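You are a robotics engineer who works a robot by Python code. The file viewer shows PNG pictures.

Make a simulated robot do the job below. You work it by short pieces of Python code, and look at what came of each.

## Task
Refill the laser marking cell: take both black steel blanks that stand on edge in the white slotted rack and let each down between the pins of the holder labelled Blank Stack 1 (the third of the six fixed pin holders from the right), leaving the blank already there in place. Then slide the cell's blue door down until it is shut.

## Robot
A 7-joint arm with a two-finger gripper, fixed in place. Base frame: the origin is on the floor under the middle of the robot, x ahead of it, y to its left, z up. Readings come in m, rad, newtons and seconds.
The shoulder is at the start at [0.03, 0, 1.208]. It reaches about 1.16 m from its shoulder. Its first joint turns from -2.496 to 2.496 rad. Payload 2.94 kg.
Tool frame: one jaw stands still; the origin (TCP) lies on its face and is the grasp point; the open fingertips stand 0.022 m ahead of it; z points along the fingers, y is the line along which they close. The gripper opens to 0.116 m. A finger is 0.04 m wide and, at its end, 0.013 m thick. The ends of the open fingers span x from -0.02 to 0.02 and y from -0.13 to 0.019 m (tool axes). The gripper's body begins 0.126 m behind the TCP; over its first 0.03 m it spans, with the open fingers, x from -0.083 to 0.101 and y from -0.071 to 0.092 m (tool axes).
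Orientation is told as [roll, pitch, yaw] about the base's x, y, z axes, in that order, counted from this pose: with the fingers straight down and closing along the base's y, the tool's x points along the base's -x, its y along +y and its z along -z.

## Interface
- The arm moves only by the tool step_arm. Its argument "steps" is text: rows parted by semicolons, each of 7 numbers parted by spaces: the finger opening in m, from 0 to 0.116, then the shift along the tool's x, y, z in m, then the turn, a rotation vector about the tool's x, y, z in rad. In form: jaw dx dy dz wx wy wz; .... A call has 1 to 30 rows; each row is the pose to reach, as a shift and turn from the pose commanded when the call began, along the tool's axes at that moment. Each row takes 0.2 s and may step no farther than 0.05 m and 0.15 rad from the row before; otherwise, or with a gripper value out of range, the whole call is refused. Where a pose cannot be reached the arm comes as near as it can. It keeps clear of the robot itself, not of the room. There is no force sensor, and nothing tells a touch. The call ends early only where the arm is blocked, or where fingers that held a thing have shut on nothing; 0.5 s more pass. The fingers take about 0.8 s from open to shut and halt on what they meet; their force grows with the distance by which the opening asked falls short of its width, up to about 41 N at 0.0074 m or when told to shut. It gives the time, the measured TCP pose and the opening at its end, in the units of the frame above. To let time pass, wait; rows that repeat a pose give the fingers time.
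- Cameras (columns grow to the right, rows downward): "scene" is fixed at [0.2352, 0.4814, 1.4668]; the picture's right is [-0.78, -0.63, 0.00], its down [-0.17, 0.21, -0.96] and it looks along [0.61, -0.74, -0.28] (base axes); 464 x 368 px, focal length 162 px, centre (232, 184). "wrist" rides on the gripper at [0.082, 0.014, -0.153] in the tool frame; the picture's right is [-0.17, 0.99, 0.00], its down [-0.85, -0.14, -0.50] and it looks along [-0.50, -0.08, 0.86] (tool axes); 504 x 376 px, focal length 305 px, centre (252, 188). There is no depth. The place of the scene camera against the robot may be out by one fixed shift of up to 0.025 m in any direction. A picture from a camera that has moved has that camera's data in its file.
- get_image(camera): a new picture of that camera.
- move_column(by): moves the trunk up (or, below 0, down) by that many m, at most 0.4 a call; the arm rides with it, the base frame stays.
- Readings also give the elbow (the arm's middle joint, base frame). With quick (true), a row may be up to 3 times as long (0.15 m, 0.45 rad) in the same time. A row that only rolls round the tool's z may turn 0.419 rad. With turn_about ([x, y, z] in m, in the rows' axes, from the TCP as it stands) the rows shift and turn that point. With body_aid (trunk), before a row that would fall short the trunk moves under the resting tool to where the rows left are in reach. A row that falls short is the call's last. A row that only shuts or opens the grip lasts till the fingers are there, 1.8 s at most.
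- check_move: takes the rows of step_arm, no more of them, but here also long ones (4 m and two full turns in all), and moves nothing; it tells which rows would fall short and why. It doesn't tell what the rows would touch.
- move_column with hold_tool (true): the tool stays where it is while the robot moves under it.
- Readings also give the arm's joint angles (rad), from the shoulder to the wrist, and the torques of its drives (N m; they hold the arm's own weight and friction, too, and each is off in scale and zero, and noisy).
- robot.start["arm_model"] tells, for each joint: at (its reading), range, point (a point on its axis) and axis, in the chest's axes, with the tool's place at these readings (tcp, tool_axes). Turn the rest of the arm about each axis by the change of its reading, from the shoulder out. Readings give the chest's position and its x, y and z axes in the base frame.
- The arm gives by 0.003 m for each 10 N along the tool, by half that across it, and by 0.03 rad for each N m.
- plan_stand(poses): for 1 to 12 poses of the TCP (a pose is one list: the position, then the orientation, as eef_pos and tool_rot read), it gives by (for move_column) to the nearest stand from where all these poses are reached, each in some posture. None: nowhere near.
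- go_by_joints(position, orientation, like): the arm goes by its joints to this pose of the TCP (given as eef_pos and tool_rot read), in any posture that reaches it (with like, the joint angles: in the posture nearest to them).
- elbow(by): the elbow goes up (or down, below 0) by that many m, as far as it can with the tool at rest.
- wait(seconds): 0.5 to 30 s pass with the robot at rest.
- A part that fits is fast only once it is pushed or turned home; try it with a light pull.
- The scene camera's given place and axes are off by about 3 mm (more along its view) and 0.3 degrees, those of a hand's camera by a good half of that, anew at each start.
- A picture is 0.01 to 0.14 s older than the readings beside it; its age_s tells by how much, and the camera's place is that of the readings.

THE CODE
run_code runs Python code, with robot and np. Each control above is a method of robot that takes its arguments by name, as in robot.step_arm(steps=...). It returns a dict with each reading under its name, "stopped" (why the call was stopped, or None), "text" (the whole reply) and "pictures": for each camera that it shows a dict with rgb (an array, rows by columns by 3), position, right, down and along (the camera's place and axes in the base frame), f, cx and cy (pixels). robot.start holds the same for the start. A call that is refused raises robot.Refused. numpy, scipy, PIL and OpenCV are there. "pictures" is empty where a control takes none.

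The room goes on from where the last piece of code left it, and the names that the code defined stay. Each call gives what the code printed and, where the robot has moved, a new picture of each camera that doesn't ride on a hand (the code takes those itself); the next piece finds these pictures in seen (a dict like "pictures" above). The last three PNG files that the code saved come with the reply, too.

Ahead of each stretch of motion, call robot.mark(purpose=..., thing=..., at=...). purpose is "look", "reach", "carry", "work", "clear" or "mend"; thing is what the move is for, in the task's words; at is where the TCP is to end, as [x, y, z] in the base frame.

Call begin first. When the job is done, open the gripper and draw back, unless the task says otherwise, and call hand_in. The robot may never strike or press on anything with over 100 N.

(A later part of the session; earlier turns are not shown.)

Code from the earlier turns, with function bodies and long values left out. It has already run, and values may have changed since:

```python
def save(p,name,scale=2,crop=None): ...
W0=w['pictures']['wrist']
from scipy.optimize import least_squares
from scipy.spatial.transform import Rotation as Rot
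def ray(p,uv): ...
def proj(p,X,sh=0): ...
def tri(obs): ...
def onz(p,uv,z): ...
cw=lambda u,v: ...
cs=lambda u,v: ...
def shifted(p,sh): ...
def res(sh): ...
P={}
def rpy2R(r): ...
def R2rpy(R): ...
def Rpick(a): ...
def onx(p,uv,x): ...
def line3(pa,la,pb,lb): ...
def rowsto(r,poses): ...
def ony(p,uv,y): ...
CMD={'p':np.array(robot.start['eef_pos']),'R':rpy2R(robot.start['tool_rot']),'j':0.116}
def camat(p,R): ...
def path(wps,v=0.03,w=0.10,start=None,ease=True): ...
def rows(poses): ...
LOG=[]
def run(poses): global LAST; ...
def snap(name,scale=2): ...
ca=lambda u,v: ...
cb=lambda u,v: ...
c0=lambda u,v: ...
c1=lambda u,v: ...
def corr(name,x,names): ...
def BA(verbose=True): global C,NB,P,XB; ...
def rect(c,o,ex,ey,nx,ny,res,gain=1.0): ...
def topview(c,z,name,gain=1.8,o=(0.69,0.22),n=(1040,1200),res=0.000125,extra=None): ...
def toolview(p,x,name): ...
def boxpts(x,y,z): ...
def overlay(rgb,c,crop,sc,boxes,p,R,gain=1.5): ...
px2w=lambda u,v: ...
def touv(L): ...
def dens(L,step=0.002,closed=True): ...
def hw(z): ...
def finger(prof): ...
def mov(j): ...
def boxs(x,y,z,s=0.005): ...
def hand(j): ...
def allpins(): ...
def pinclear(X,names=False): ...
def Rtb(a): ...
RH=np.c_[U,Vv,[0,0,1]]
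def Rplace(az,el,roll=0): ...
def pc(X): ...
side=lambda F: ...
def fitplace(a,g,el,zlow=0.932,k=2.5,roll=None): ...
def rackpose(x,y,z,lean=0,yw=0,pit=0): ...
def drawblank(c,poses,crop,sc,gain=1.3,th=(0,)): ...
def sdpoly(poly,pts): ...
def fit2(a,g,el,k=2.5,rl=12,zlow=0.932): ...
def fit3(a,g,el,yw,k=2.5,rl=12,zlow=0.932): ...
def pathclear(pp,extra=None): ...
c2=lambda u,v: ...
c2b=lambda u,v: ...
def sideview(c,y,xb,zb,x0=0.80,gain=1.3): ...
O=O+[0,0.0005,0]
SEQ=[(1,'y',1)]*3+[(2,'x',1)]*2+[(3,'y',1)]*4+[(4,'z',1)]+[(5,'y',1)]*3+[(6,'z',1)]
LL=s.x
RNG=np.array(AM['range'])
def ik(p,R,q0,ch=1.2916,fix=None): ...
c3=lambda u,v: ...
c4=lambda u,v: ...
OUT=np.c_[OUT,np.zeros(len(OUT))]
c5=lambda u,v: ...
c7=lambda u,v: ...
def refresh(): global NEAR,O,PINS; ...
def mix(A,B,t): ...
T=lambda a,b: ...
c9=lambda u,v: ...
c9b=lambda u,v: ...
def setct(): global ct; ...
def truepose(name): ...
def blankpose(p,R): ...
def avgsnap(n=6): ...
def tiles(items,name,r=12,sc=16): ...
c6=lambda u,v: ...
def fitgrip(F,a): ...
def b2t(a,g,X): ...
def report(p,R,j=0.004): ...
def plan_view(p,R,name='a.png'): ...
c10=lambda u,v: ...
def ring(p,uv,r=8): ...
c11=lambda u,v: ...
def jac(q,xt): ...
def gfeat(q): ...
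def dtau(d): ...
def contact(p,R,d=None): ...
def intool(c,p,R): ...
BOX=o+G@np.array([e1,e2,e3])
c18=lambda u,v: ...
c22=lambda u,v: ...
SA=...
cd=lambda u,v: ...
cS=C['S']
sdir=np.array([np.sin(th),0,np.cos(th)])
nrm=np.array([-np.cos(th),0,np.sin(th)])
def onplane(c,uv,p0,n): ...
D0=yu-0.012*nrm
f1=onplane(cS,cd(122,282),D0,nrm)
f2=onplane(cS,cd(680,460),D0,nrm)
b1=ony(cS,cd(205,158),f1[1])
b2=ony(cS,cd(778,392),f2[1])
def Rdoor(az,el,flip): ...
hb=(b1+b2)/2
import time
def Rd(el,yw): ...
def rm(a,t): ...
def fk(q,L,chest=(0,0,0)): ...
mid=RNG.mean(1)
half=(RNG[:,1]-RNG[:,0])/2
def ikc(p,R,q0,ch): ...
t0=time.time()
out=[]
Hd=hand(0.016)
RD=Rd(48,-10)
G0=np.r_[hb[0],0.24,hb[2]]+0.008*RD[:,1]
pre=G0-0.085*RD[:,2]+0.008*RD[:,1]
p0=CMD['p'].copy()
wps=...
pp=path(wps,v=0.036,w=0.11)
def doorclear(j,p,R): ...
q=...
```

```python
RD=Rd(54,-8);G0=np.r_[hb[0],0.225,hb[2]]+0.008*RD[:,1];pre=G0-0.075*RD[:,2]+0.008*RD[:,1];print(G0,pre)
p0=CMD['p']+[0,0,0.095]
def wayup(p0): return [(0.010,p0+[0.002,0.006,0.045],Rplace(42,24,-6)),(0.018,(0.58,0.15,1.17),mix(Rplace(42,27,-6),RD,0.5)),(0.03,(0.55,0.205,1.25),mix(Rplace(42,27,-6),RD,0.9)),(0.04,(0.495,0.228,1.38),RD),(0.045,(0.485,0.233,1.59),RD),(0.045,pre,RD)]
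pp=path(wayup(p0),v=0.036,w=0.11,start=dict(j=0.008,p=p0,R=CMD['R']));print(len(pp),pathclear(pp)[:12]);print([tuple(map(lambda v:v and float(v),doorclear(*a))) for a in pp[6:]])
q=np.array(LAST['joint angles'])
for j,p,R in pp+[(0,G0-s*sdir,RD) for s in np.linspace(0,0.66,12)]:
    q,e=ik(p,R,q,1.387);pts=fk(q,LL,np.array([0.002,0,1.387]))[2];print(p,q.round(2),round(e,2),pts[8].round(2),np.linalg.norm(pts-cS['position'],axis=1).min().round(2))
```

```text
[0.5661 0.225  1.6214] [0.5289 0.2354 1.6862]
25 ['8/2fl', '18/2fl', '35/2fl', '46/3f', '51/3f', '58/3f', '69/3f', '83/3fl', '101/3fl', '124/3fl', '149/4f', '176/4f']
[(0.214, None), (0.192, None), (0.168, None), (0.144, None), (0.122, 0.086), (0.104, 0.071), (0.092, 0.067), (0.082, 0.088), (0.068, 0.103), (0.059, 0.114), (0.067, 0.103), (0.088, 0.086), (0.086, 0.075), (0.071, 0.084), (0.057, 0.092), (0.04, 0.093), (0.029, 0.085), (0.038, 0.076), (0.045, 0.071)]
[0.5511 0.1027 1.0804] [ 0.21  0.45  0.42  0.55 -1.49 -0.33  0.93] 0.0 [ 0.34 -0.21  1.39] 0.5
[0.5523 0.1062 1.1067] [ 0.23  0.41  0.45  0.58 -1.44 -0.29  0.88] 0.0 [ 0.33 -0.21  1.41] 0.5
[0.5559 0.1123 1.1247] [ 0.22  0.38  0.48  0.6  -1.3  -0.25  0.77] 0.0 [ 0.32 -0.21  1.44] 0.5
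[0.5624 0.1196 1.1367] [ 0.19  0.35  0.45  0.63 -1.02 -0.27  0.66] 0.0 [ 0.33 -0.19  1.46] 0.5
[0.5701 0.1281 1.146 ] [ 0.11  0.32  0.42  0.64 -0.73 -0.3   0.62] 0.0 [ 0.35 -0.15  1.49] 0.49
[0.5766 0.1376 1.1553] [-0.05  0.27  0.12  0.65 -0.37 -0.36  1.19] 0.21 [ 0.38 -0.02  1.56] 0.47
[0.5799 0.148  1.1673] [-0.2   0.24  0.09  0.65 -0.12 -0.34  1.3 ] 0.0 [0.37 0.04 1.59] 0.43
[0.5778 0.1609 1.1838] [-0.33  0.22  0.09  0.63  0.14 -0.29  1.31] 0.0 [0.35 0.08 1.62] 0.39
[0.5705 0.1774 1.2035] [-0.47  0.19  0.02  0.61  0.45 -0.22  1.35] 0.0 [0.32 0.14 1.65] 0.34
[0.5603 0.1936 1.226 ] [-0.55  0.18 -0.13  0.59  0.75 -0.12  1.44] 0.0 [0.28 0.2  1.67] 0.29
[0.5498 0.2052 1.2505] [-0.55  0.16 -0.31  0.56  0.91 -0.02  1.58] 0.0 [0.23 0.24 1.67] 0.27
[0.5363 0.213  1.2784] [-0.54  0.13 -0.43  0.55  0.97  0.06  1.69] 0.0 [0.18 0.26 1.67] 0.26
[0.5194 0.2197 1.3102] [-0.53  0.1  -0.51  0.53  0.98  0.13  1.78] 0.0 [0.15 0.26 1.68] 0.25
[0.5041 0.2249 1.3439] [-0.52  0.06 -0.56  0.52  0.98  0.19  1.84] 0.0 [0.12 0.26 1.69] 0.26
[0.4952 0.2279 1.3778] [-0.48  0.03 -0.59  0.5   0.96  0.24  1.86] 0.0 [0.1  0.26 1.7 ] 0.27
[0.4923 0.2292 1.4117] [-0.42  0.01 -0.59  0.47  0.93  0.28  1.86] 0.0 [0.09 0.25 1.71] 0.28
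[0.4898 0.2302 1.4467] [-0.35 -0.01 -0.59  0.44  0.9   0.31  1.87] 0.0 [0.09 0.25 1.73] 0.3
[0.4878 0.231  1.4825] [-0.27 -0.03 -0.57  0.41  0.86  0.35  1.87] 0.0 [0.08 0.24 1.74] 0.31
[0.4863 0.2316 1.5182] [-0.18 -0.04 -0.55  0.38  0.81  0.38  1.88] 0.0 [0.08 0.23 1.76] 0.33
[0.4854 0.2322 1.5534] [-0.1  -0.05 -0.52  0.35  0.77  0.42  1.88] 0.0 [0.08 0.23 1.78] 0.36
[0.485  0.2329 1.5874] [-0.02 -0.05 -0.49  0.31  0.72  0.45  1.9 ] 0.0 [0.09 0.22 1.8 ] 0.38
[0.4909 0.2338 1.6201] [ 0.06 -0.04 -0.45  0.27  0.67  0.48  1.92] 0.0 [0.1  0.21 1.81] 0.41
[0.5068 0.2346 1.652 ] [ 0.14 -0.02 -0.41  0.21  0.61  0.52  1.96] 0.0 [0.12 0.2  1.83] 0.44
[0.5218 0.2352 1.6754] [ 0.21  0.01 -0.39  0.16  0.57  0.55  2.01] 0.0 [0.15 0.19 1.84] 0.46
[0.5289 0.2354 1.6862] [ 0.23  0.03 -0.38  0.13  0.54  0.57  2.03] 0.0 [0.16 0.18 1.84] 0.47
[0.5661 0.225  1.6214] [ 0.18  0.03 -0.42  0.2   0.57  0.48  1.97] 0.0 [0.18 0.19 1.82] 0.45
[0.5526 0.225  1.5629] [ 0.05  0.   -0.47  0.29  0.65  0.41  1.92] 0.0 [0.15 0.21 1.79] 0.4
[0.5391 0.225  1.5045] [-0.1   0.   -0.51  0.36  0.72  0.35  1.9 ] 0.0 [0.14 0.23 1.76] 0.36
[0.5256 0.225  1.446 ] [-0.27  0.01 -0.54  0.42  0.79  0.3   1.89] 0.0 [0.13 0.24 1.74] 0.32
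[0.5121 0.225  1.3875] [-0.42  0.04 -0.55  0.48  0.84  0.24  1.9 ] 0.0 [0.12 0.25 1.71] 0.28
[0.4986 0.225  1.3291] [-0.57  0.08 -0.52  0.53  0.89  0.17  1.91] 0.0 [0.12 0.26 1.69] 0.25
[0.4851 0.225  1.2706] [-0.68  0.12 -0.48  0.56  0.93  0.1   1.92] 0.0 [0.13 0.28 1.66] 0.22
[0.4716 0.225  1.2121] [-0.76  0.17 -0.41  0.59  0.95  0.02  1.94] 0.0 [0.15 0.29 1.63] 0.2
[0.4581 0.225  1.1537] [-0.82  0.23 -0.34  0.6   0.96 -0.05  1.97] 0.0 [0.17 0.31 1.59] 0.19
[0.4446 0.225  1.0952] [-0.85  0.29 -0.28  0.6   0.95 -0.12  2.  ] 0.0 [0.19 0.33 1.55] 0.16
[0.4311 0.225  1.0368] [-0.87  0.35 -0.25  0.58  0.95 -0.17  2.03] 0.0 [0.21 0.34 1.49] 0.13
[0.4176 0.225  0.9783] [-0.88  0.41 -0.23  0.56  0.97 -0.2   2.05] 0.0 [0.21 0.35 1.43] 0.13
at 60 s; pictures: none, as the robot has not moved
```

```python
for el in (54,58,62):
  for yw in (-8,-4,0):
    for y in (0.197,0.215):
        R=Rd(el,yw);G=np.r_[hb[0],y,hb[2]]+0.008*R[:,1];q=np.array([0.18,0.03,-0.42,0.2,0.57,0.48,1.97]);Q=[];D=[];Em=0
        for s in np.linspace(0,0.67,12):
            q,e=ik(G-s*sdir,R,q,1.39);Q.append(q);Em=max(Em,e);D.append(np.linalg.norm(fk(q,LL,np.array([0.002,0,1.39]))[2]-cS['position'],axis=1).min())
        print(el,yw,y,'j4 %.3f cam %.2f err %.2f'%(np.max(Q,0)[3],min(D),Em))
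```

```text
54 -8 0.197 j4 0.622 cam 0.15 err 0.00
54 -8 0.215 j4 0.607 cam 0.13 err 0.00
54 -4 0.197 j4 0.640 cam 0.19 err 0.00
54 -4 0.215 j4 0.627 cam 0.17 err 0.00
54 0 0.197 j4 0.646 cam 0.20 err 0.34
54 0 0.215 j4 0.645 cam 0.22 err 0.00
58 -8 0.197 j4 0.608 cam 0.16 err 0.00
58 -8 0.215 j4 0.594 cam 0.14 err 0.00
58 -4 0.197 j4 0.626 cam 0.21 err 0.00
58 -4 0.215 j4 0.613 cam 0.19 err 0.00
58 0 0.197 j4 0.644 cam 0.27 err 0.00
58 0 0.215 j4 0.631 cam 0.24 err 0.00
62 -8 0.197 j4 0.595 cam 0.18 err 0.00
62 -8 0.215 j4 0.581 cam 0.15 err 0.00
62 -4 0.197 j4 0.613 cam 0.23 err 0.00
62 -4 0.215 j4 0.601 cam 0.20 err 0.00
62 0 0.197 j4 0.642 cam 0.17 err 2.26
62 0 0.215 j4 0.624 cam 0.16 err 2.01
at 60 s; pictures: none, as the robot has not moved
```

```python
RD=Rd(58,-4);G0=np.r_[hb[0],0.205,hb[2]]+0.008*RD[:,1];pre=G0-0.075*RD[:,2]+0.004*RD[:,1];print(G0,pre)
robot.mark(purpose='reach',thing="handle of the cell's blue door",at=list(map(float,G0)))
LAST=robot.move_column(by=0.095);print(LAST['text']);CMD['p']=CMD['p']+[0,0,0.095];print(np.array(LAST['eef_pos'])-CMD['p'])
W27=snap('W27');p0=CMD['p'].copy()
wps=[(0.010,p0+[0.003,0.007,0.045],Rplace(42,24,-6)),(0.018,(0.592,0.15,1.165),mix(Rplace(42,27,-6),RD,0.5)),(0.03,(0.548,0.195,1.24),mix(Rplace(42,27,-6),RD,0.92)),(0.04,(0.49,0.21,1.37),RD),(0.045,(0.48,0.21,1.60),RD),(0.045,pre,RD)]
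pp=path(wps,v=0.036,w=0.11);print(len(pp),pathclear(pp)[:12]);print([tuple(map(lambda v:v and float(v),doorclear(*a))) for a in pp[6:]])
print(robot.check_move(steps=rows(pp[:30]))['text'])
print(robot.check_move(steps=rows(pp[::2]+[pp[-1],(0.04,G0,RD),(0,G0-0.33*sdir,RD),(0,G0-0.68*sdir,RD),(0.05,G0-0.66*sdir-0.08*RD[:,2],RD)]))['text'])
cc=corr('W27',XB,NB);topview(cc,P['s3'][2]+0.007,'b.png',extra=[O+OUT@RH.T])
```

```text
[0.5664 0.205  1.6209] [0.5301 0.2102 1.6865]
time: 61.2
eef_pos: [0.5507, 0.1007, 1.0672]
tool_rot: [1.214, -0.101, -0.803]
gripper_width: 0.0081
joint angles: [0.194, 0.466, 0.417, 0.543, -1.494, -0.354, 0.939]
joint torques: [-0.53, -14.41, -0.53, 1.3, -1.07, -1.25, -0.03]
elbow: [0.3393, -0.208, 1.3696]
trunk travel left (down, up): [-0.481, 0.009]
chest position: [0.0022, -0.0009, 1.387]
chest axes: [[1.0, 0.0, -0.0017], [0.0, 1.0, 0.0007], [0.0017, -0.0007, 1.0]]
[-0.     -0.0006  0.0009]
26 ['8/2fl', '18/2fl', '33/2fl', '43/3f', '49/3f', '55/3f', '65/3f', '76/3fl', '91/3fl', '109/3f', '133/3f', '160/3f']
[(0.214, None), (0.193, None), (0.172, None), (0.15, None), (0.129, 0.162), (0.109, 0.072), (0.092, 0.064), (0.082, 0.068), (0.072, 0.086), (0.057, 0.098), (0.051, 0.108), (0.063, 0.103), (0.086, 0.087), (0.084, 0.083), (0.071, 0.092), (0.06, 0.099), (0.045, 0.101), (0.034, 0.089), (0.04, 0.077), (0.045, 0.071)]
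every row is in reach
would fall short: row 18 (row 18: joint 4 at its end (1 is at the shoulder); short by 0.013 m and 0.017 rad; the last pose is in reach with the trunk moved by -0.3 m; with body_aid the robot looks for a place from which the rows are in reach)
at 61 s; pictures: scene, W27.png, b.png
```

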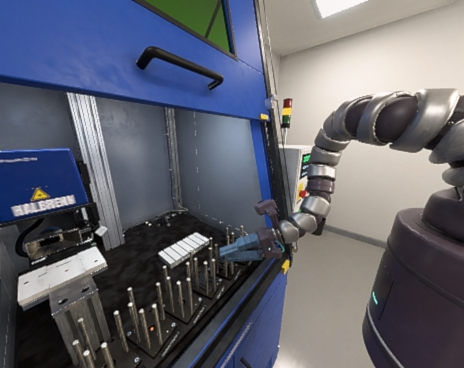

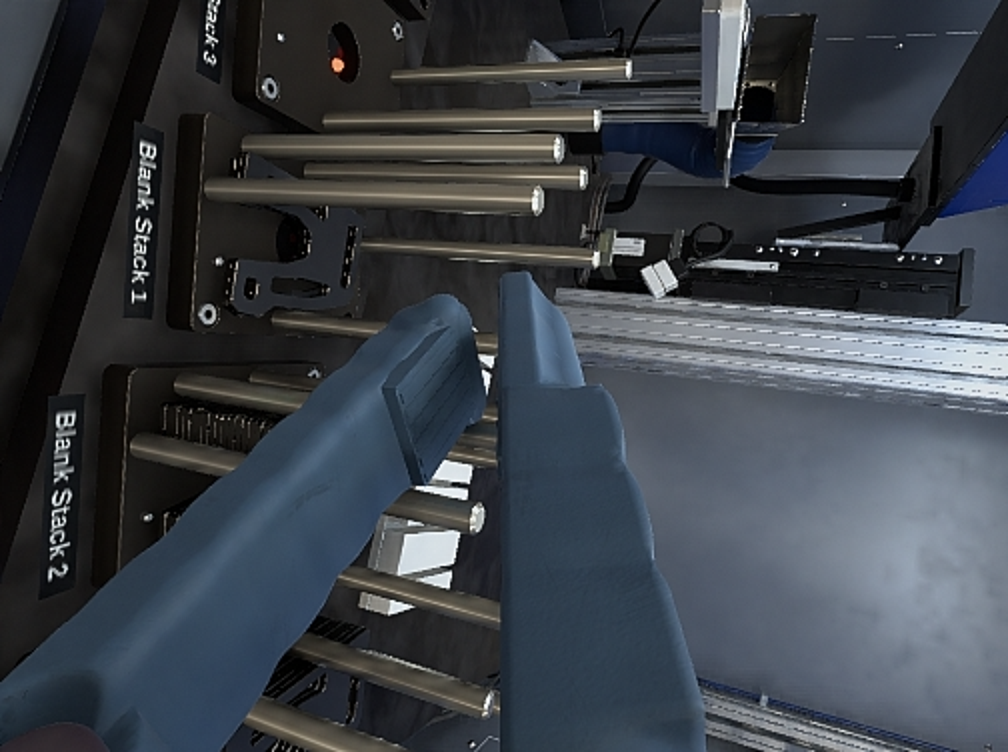

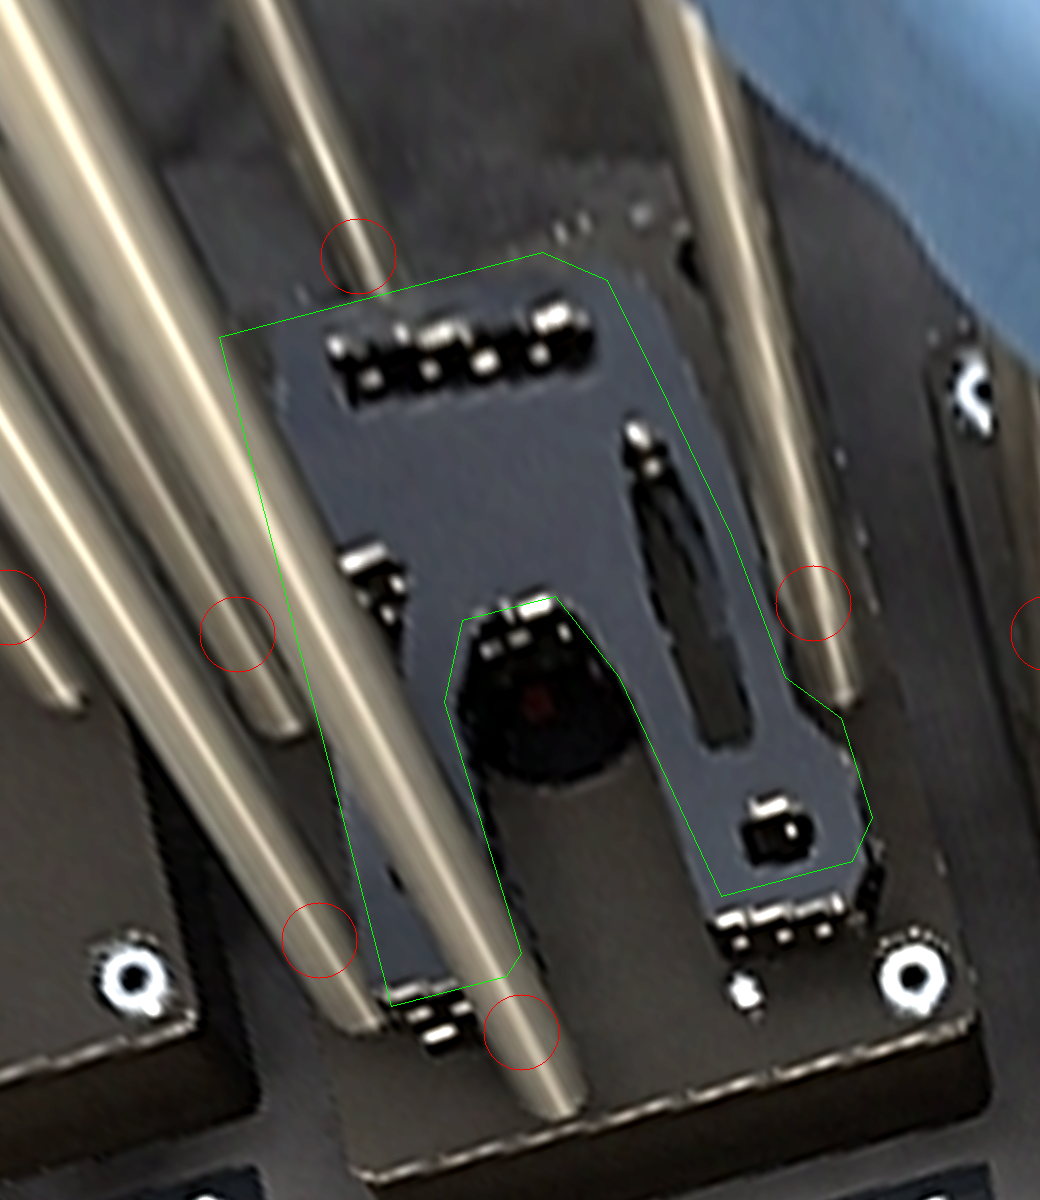

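```python
run(pp);W28=snap('W28');cc=corr('W28',XB,NB)
print([(2*proj(cc,X)).round() for X in (b1,b2,f1,f2)])
S28=robot.get_image(camera='scene')['pictures']['scene'];save(S28,'s.png',3)
```

```text
t 67.7 pos [0.5301, 0.2087, 1.6883] err [-0.     -0.0015  0.0018] roterr [-0.003  -0.0043  0.0001] w 0.0447 
 q [-1.517, 0.026, 0.316, 0.161, 1.82, -0.618, -0.894] tau [-0.4, -7.61, -10.34, -2.38, -1.14, 0.48, -0.07] elbow [0.2086, 0.0838, 1.8613] chest [0.0016, 0.0005, 1.3873]
[array([421.,  12.]), array([514., 461.]), array([524., -13.]), array([576., 406.])]
at 68 s; pictures: scene, W28.png, s.png
```

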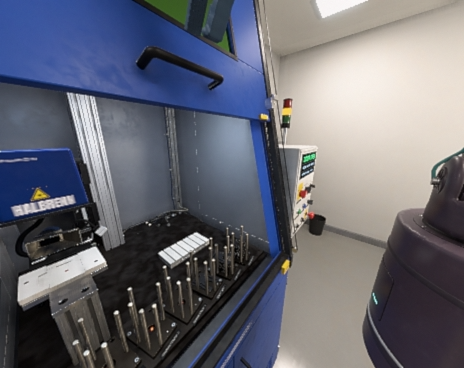

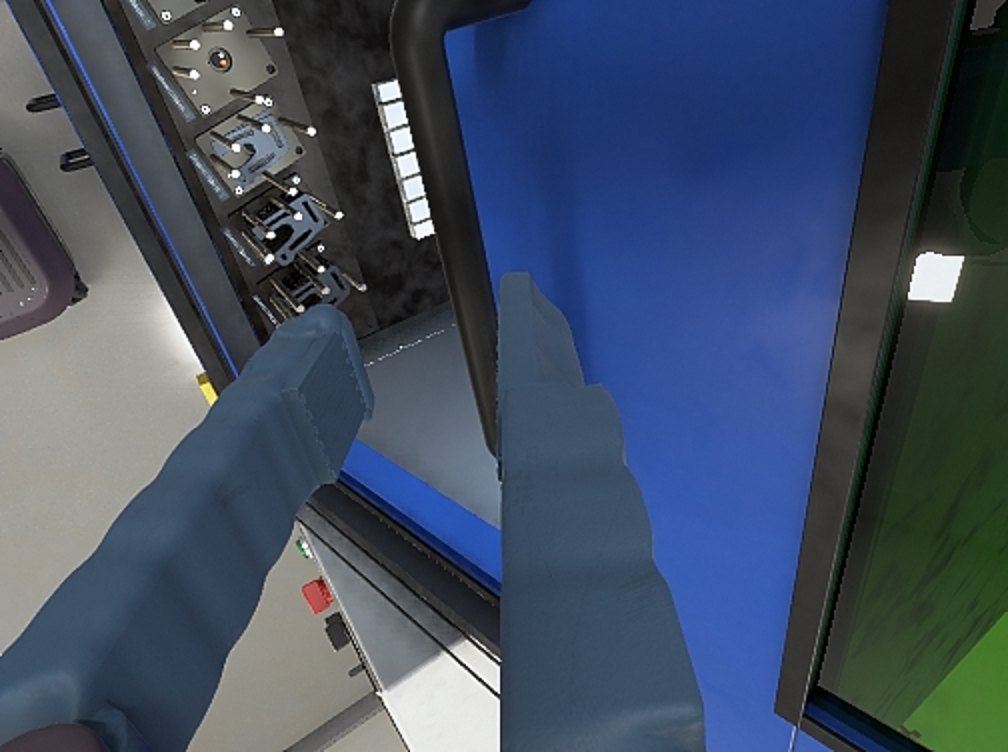

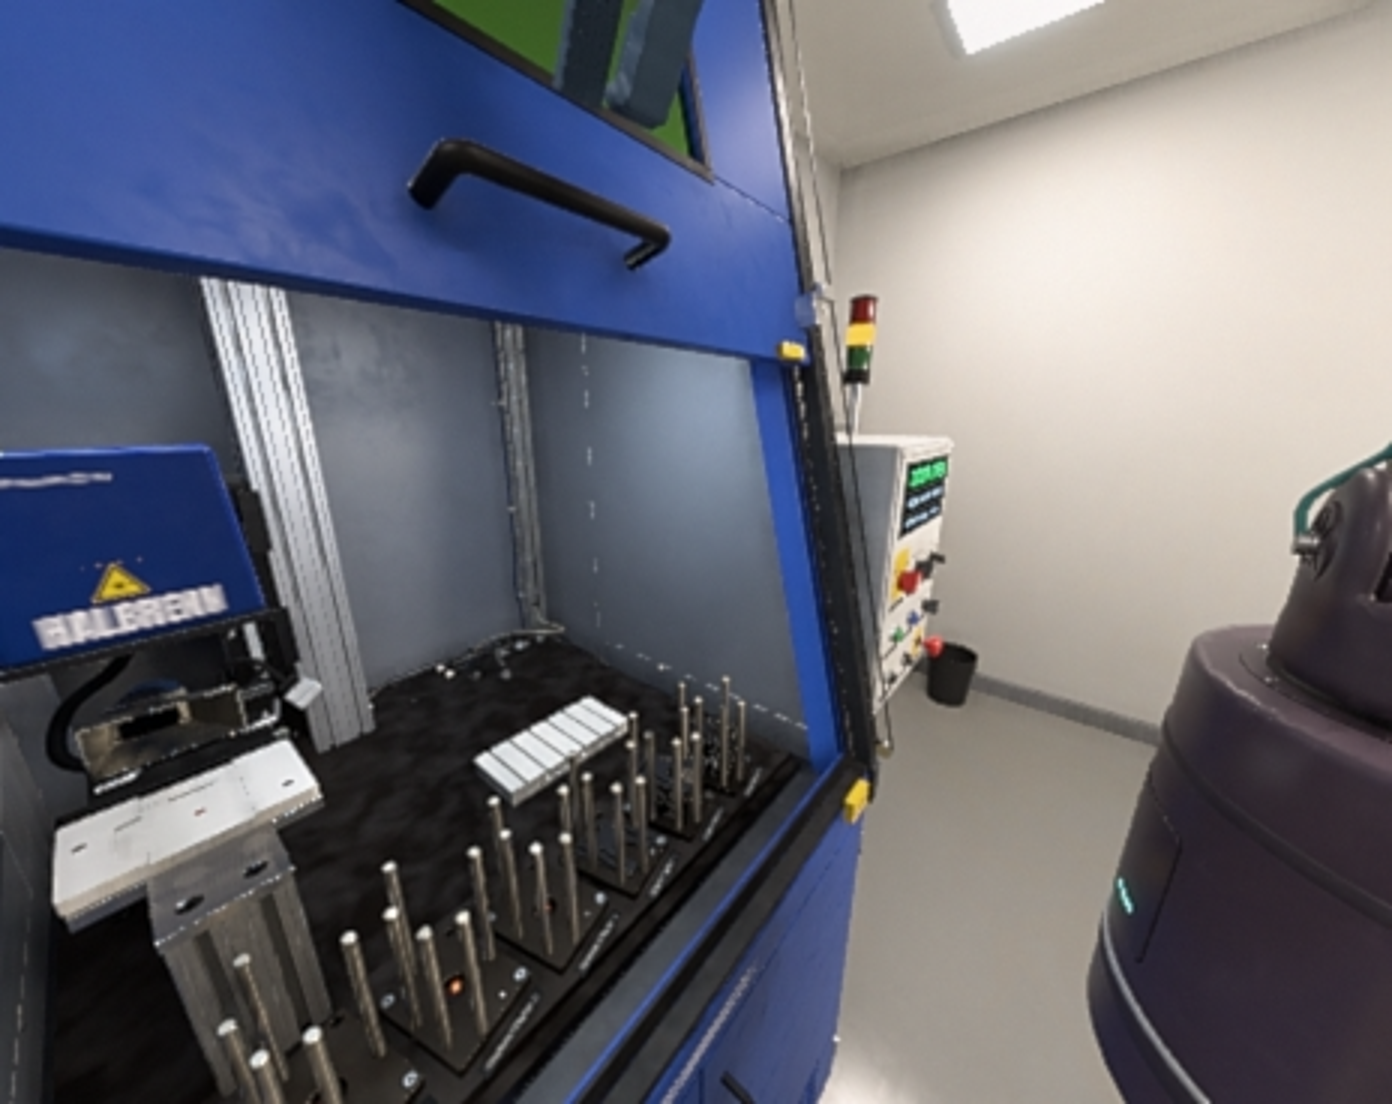

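```python
from scipy.ndimage import map_coordinates
def edge(rgb,a,b,ch,w=3):
    g=rgb.astype(float)@ch;a=np.array(a,float);b=np.array(b,float);d=(b-a)/np.linalg.norm(b-a);n=np.array([-d[1],d[0]]);ts=np.linspace(0,1,60);o=np.arange(-w,w+.01,.1);off=[]
    for t in ts:
        X=a+(b-a)*t+o[:,None]*n;pr=np.abs(np.gradient(map_coordinates(g,[X[:,1]-.5,X[:,0]-.5],order=3,mode='nearest')))**3;off.append((pr*o).sum()/pr.sum())
    s=least_squares(lambda x:x[0]+(x[1]-x[0])*ts-off,[0,0],loss='cauchy',f_scale=0.3);return a+n*s.x[0],b+n*s.x[1],np.median(np.abs(s.fun))
blue=np.array([-1,0,1.])
for nm,c,rgb,a,b in [('W28 outer',cc,W28['rgb'],(174,236.5),(247,296)),('W28 inner',cc,W28['rgb'],(181,222),(247,262)),('S inner',cS,SA,(251,126),(269.5,250)),('S outer',cS,SA,(261.5,126),(279.5,246)),('W0 inner',C['W0'],W0['rgb'],(222.5,125),(213.5,372))]:
    a,b,r=edge(rgb,a,b,blue);n=np.cross(ray(c,a),ray(c,b));print(nm,np.degrees(np.arctan(-n[2]/n[0])),r)
L=line3(cc,[(427/2,50),(463/2,125)],cS,[cd(300,200),cd(700,362)]);print(L,hb)
q=np.array(LAST['joint angles'])
for s in np.linspace(0,0.66,12):
    q,e=ik(G0-s*sdir,RD,q,1.387);pts=fk(q,LL,np.array([0.002,0,1.387]))[2];print(q.round(2),round(e,2),pts[8].round(2),np.linalg.norm(pts-cS['position'],axis=1).min().round(2))
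print(robot.check_move(steps=rows([(0.04,G0,RD)]+[(0,G0-s*sdir,RD) for s in np.linspace(0.04,0.68,17)]))['text'])
```

```text
W28 outer 9.743574131910318 0.5410626184681879
W28 inner 13.36981134669223 0.040290896818075544
S inner 13.550007261049997 0.0639815527837408
S outer 13.326284153069695 0.22142124881822534
W0 inner 13.746201611666546 0.05884139093445101
[[0.5561 0.2725 1.6148]
 [0.5589 0.1384 1.6155]] [0.5596 0.1971 1.6167]
[-1.43  0.01  0.39  0.22  1.76 -0.56 -0.79] 0.0 [0.25 0.07 1.83] 0.48
[-1.32 -0.02  0.44  0.31  1.7  -0.53 -0.58] 0.0 [0.25 0.04 1.81] 0.43
[-1.19 -0.02  0.48  0.38  1.64 -0.5  -0.42] 0.0 [0.26 0.03 1.78] 0.39
[-1.06 -0.01  0.51  0.44  1.57 -0.47 -0.26] 0.0 [0.27 0.03 1.76] 0.35
[-0.93  0.01  0.51  0.5   1.48 -0.43 -0.09] 0.0 [0.27 0.03 1.73] 0.32
[-0.83  0.05  0.49  0.55  1.37 -0.39  0.11] 0.0 [0.28 0.04 1.71] 0.29
[-0.76  0.09  0.48  0.59  1.2  -0.37  0.32] 0.0 [0.3  0.06 1.68] 0.28
[-0.73  0.14  0.48  0.62  0.99 -0.37  0.53] 0.0 [0.32 0.07 1.64] 0.27
[-0.72  0.19  0.5   0.63  0.78 -0.39  0.7 ] 0.0 [0.33 0.09 1.59] 0.27
[-0.73  0.25  0.52  0.64  0.59 -0.41  0.83] 0.0 [0.35 0.1  1.53] 0.28
[-0.78  0.32  0.55  0.63  0.42 -0.43  0.94] 0.0 [0.35 0.11 1.48] 0.3
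[-0.88  0.38  0.59  0.6   0.29 -0.42  1.05] 0.0 [0.35 0.13 1.42] 0.31
every row is in reach
at 68 s; pictures: scene
```

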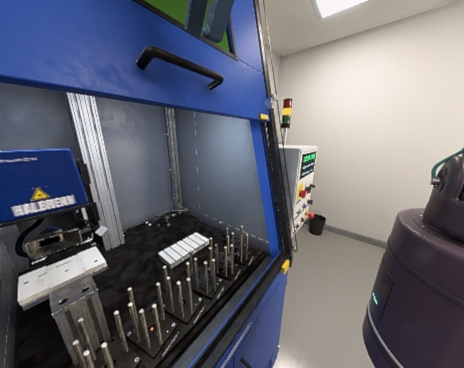

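```python
th=np.radians(13.5);sdir=np.array([np.sin(th),0,np.cos(th)]);nrm=np.array([-np.cos(th),0,np.sin(th)])
hb=np.array([0.5575,0.2,1.615]);G0=np.r_[hb[0],0.225,hb[2]]+0.0085*RD[:,1]+0.008*RD[:,2]+[0,0,-0.001]
pp=path([(0.04,G0-0.03*RD[:,2]+0.005*RD[:,1],RD),(0.03,G0,RD)],v=0.02)
print(robot.check_move(steps=rows(pp+[(0,G0-s*sdir,RD) for s in np.linspace(0.04,0.68,17)]))['text'])
robot.mark(purpose='reach',thing="handle of the cell's blue door",at=list(map(float,G0)))
run(pp+[(0.0,G0,RD)]);W29=snap('W29')
# force estimate from the drives, with a gravity model fitted to the free stops
def gfeat(q):
    J=[]
    for i in range(7):
        d=np.zeros(7);d[i]=1e-5;g=lambda q:(lambda a,A,pts:np.r_[pts[[2,4,6,8,10,12],2],a[2],A[2]])(*fk(q,LL));J.append((g(q+d)-g(q-d))/2e-5)
    return np.array(J)
free=[robot.start]+[d for d in LOG if d['time'] in (4.5,7.2,9.2,13.5,22.9,24.3,31.3,36.8,39.0,41.8,51.9,53.0,59.5,67.7)]
Wg=np.array([1,1,1,1,3,2,10.])
A=np.vstack([gfeat(np.array(d['joint angles']))*Wg[:,None] for d in free]);b=np.concatenate([d['joint torques']*Wg for d in free])
GM=np.linalg.lstsq(A,b,rcond=1e-5)[0];print((A@GM-b).reshape(-1,7).std(0)/Wg)
def force(d=None):
    d=d or LAST;J=jac(np.array(d['joint angles']),np.zeros(3));w=np.array([2,1,1,1,2,1.5,0]);F=np.linalg.lstsq(-J*w[:,None],dtau(d)*w,rcond=None)[0];print('F up-slope %.1f out %.1f y %.1f'%(F@sdir,F@nrm,F[1]),dtau(d).round(1));return F
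force(LOG[-2]);force()
```

```text
every row is in reach
t 69.9 pos [0.5687, 0.2246, 1.6131] err [-0.0002  0.0002  0.0014] roterr [-0.003  -0.0043  0.0011] w 0.0128 
 q [-1.457, 0.028, 0.393, 0.208, 1.77, -0.557, -0.78] tau [-0.26, -7.6, -8.66, -1.33, -0.52, -2.61, 0.01] elbow [0.2476, 0.0883, 1.8241] chest [0.0028, 0.0007, 1.3881]
[0.2757 1.8712 1.2786 0.9549 0.3427 0.4039 0.0447]
F up-slope -1.7 out -3.8 y 0.3 [-0.4 -2.1 -3.6  1.7 -0.8 -0.7 -0.1]
F up-slope 0.7 out -5.4 y 1.6 [-0.3 -1.3 -1.2  3.  -0.2 -3.7  0. ]
at 70 s; pictures: scene, W29.png
```

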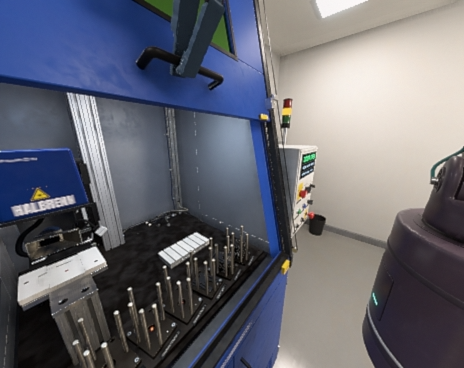

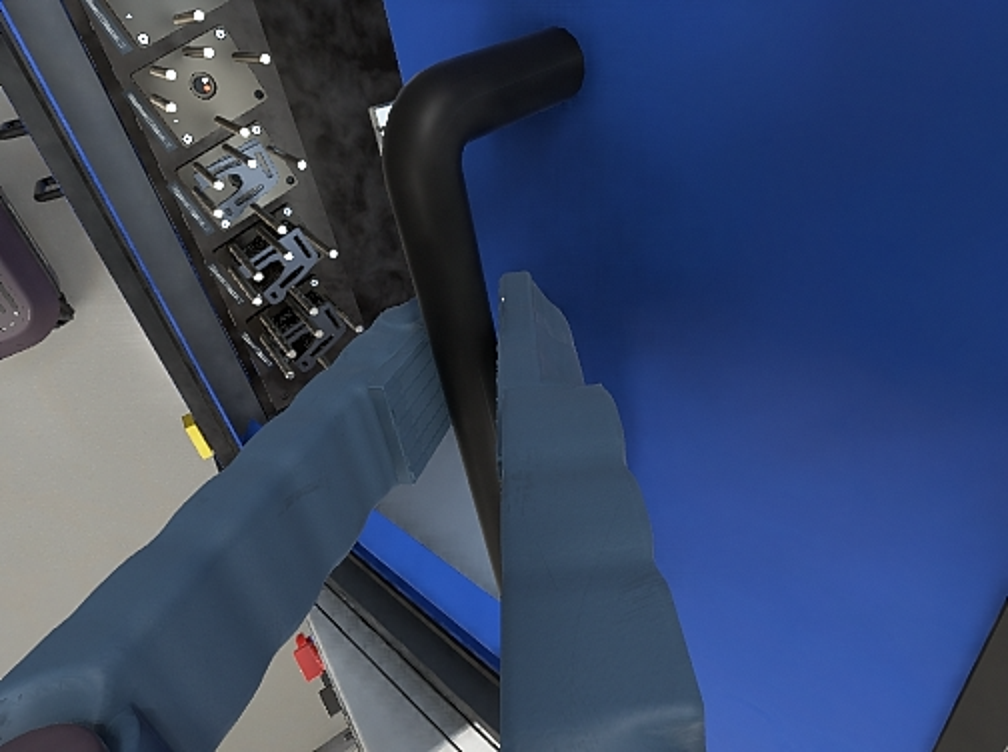

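```python
robot.mark(purpose='work',thing="the cell's blue door, slid down until shut",at=list(map(float,G0-0.655*sdir)))
pp=path([(0,G0-0.16*sdir,RD)],v=0.02);run(pp);force();W30=snap('W30')
```

```text
t 72.5 pos [0.5338, 0.2245, 1.4605] err [0.0022 0.0001 0.0043] roterr [-0.0002 -0.0114  0.0005] w 0.0128 
 q [-1.131, 0.0, 0.476, 0.415, 1.621, -0.466, -0.279] tau [-0.16, 0.5, 1.24, 10.52, 2.28, -7.3, 0.06] elbow [0.2675, 0.0455, 1.7665] chest [0.003, 0.0012, 1.3878]
F up-slope 8.6 out -9.4 y 4.8 [-0.2  7.2  7.5 14.9  2.7 -7.9  0.1]
at 73 s; pictures: scene, W30.png
```

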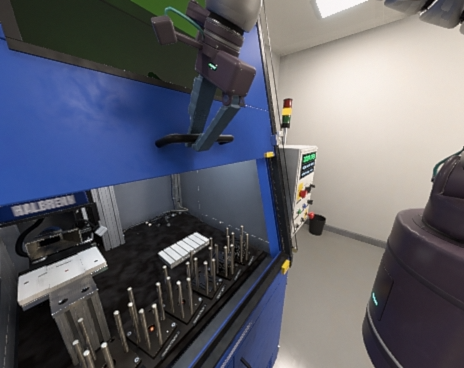

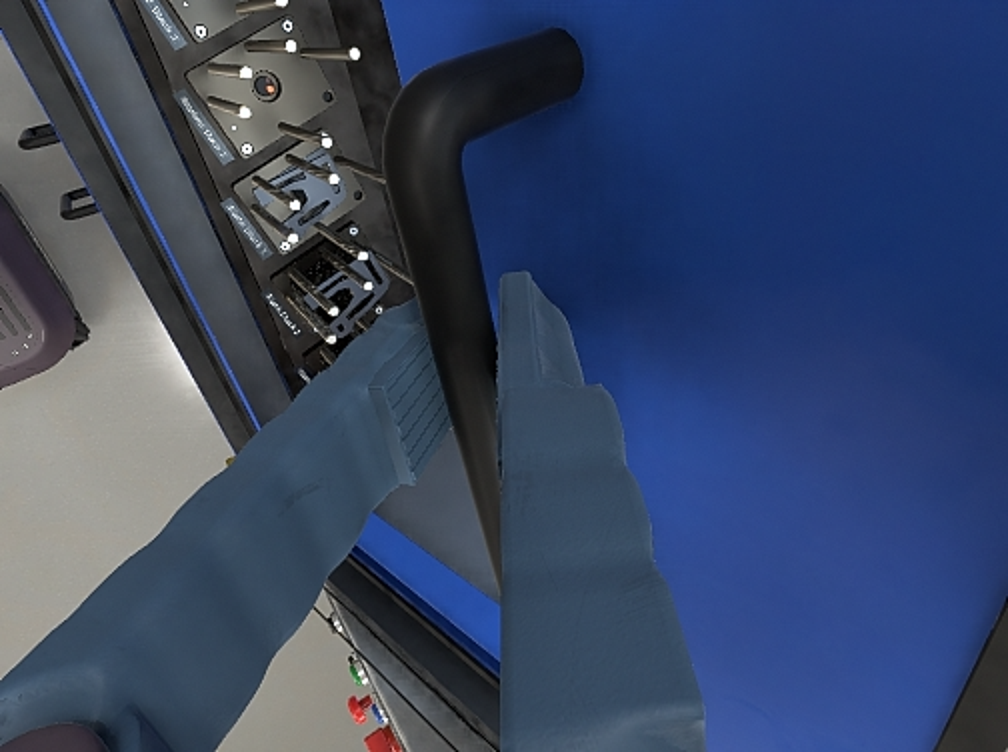

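```python
def sd(t): t=np.radians(t);return np.array([np.sin(t),0,np.cos(t)])
pp=path([(0,CMD['p']-0.27*sd(13.1)-0.0005*nrm,RD)],v=0.026);t=robot.check_move(steps=rows(pp+[(0,pp[-1][1]-s*sd(13.1),RD) for s in np.linspace(.03,.25,8)]))['text'];print(t)
assert 'every row' in t
run(pp);force();W31=snap('W31');d=W29['tcp']-W31['tcp'];print(np.degrees(np.arctan2(d[0],d[2])),np.linalg.norm(d))
S31=robot.get_image(camera='scene')['pictures']['scene'];save(S31,'s.png',9,(220,190,320,300))
```

```text
every row is in reach
t 75.5 pos [0.4701, 0.2244, 1.1982] err [-0.0008 -0.      0.0051] roterr [-0.0011 -0.0083 -0.0007] w 0.0124 
 q [-0.801, 0.155, 0.394, 0.602, 1.058, -0.335, 0.663] tau [-0.68, 1.15, 1.49, 13.52, 1.35, 3.43, 0.07] elbow [0.3149, 0.12, 1.6434] chest [0.0026, 0.0008, 1.3876]
F up-slope 8.7 out -3.2 y 1.1 [-0.7 13.9  4.8 15.8  1.6  3.8  0.1]
13.368224893223264 0.4264551676319564
at 75 s; pictures: scene, W31.png, s.png
```

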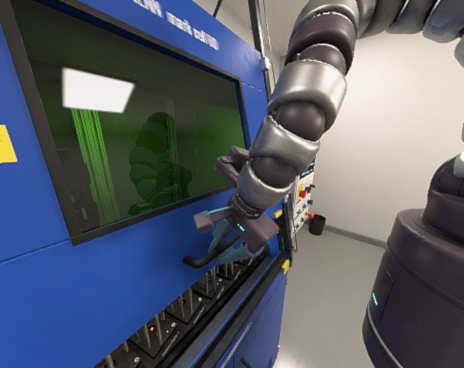

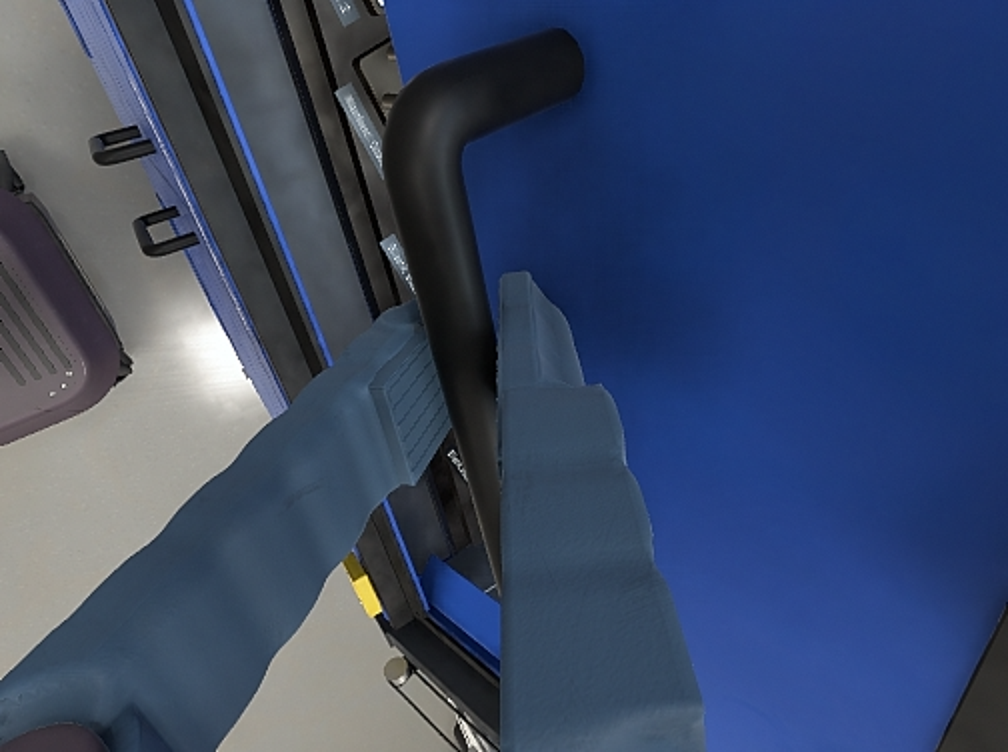

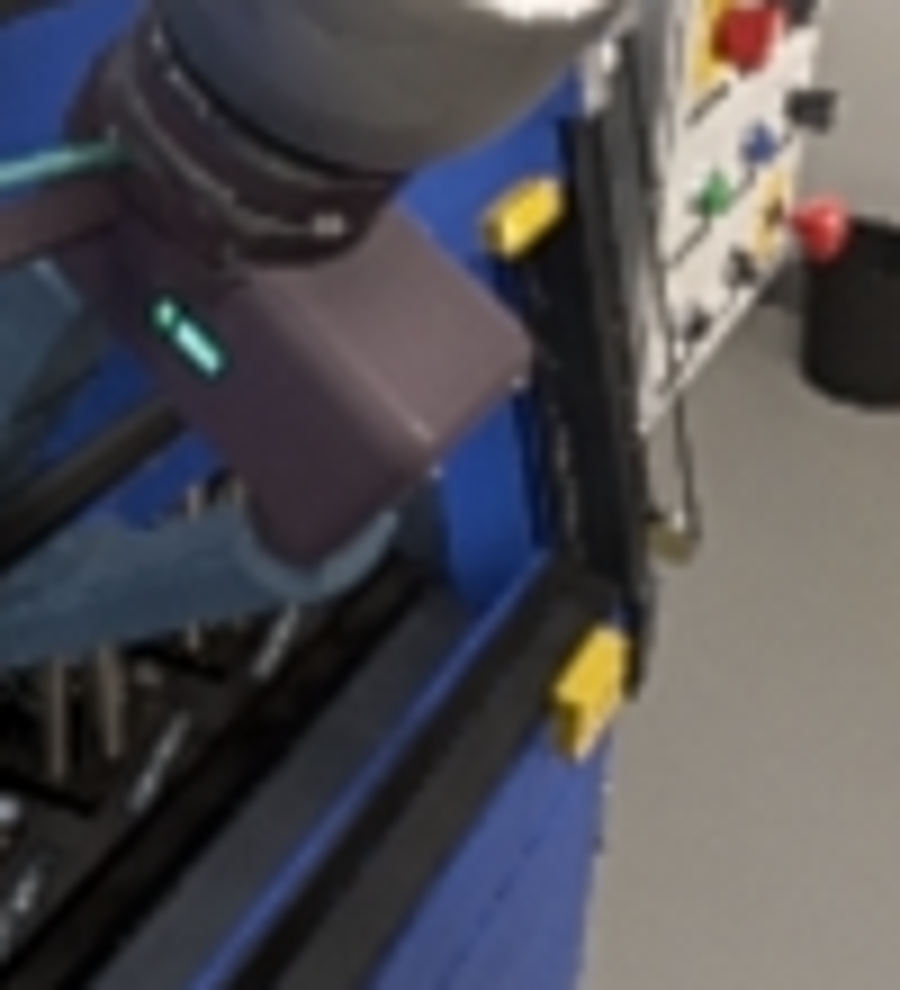

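```python
pp=path([(0,CMD['p']-0.20*sd(13.3),RD)],v=0.022)
run(pp);force();W32=snap('W32');d=W29['tcp']-W32['tcp'];print(np.degrees(np.arctan2(d[0],d[2])),np.linalg.norm(d))
S32=robot.get_image(camera='scene')['pictures']['scene'];save(S32,'s.png',6,(150,200,330,368))
```

```text
t 78.1 pos [0.4249, 0.2266, 1.002] err [0.     0.0022 0.0036] roterr [-0.0009 -0.0034 -0.001 ] w 0.0124 
 q [-0.925, 0.349, 0.506, 0.597, 0.463, -0.396, 1.117] tau [-0.84, -3.49, 0.05, 7.03, 0.1, 3.76, 0.04] elbow [0.3398, 0.1684, 1.4581] chest [0.0024, 0.0005, 1.3864]
F up-slope 10.0 out 1.6 y -0.4 [-0.8 12.4  2.3  6.3  0.2  4.2  0. ]
13.24156508669564 0.6277942736279138
at 78 s; pictures: scene, W32.png, s.png
```

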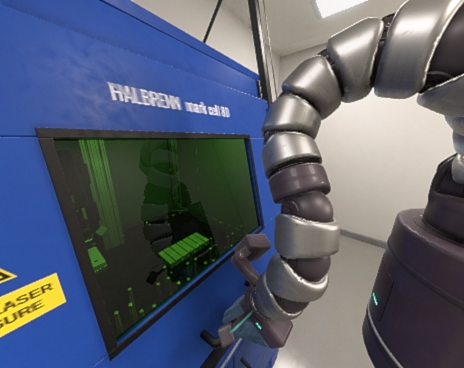

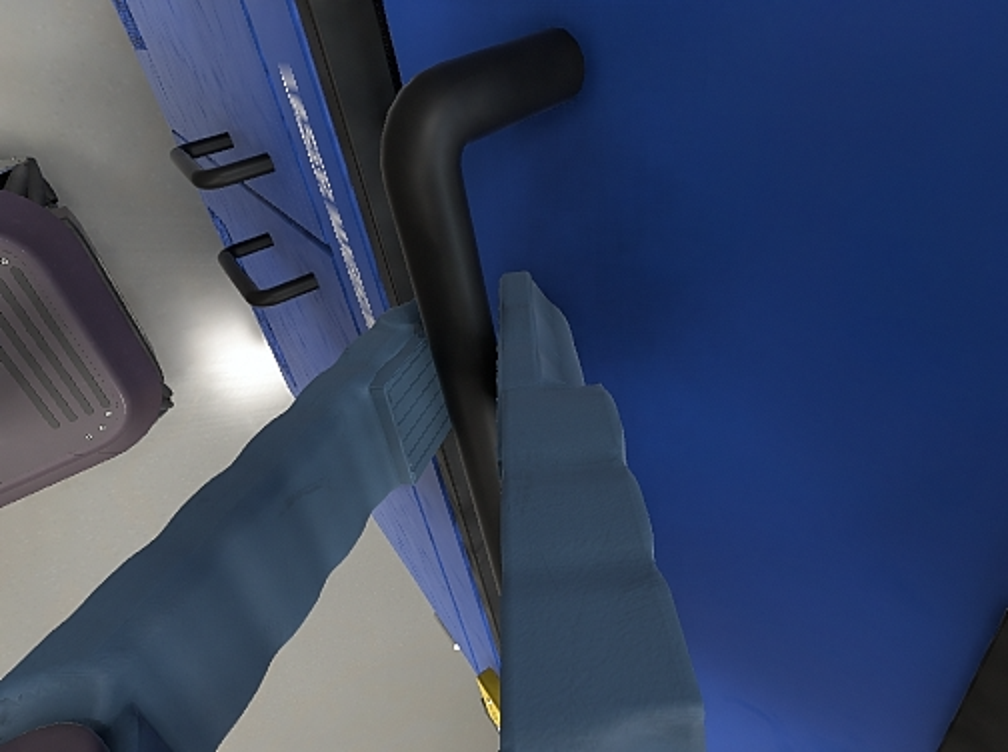

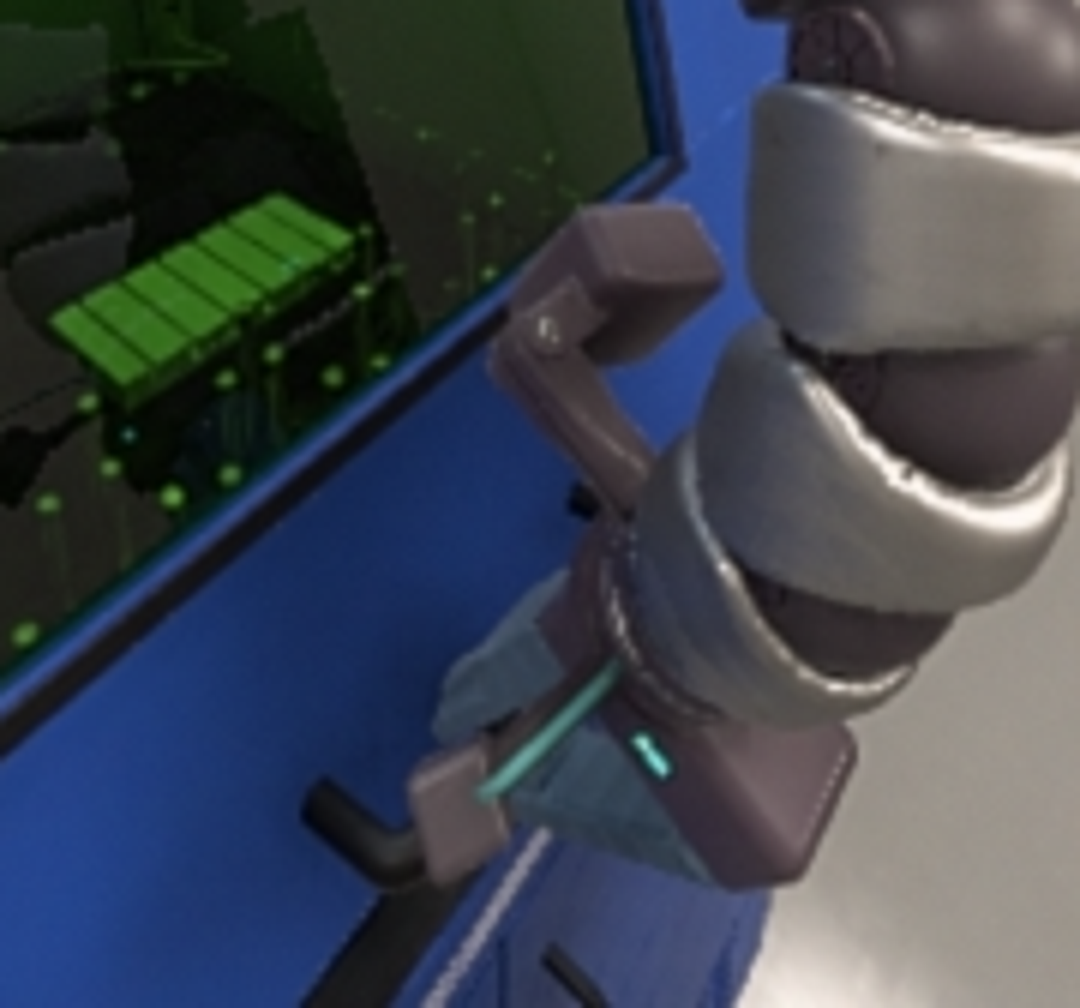

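```python
def linexz(obs):
    A=[];b=[]
    for c,uv in obs:
        d=ray(c,uv)[[0,2]];n=np.array([-d[1],d[0]])/np.linalg.norm(d);A.append(n);b.append(n@c['position'][[0,2]])
    x=np.linalg.lstsq(np.array(A),np.array(b),rcond=None)[0];return x,np.array(A)@x-b
c31,c32,c26=[corr(k,XB,NB) for k in ('W31','W32','W26')]
print('stop front',linexz([(c32,(307/2,0)),(c31,(103/2,0)),(cS,(170+205/8,235+1064/8))]))
print('stop rear',linexz([(c32,(374/2,0)),(c31,(157/2,0))]))
print('door edge',linexz([(c32,(385/2,0)),(cS,(150+340/6,200+948/6))]))
g=lambda p,k:{'rgb':np.clip(p['rgb']*k,0,255).astype(np.uint8)}
save(g(W32,2.2),'a.png',10,(135,0,215,70));save(g(W31,2.2),'b.png',10,(35,0,115,70));save(g({'rgb':SA},2.5),'s.png',12,(180,308,250,368))
```

```text
stop front (array([0.4214, 0.9664]), array([ 0.0145, -0.0043, -0.0104]))
stop rear (array([0.4576, 0.8817]), array([0., 0.]))
door edge (array([0.4432, 0.9253]), array([0., 0.]))
at 78 s; pictures: a.png, b.png, s.png
```

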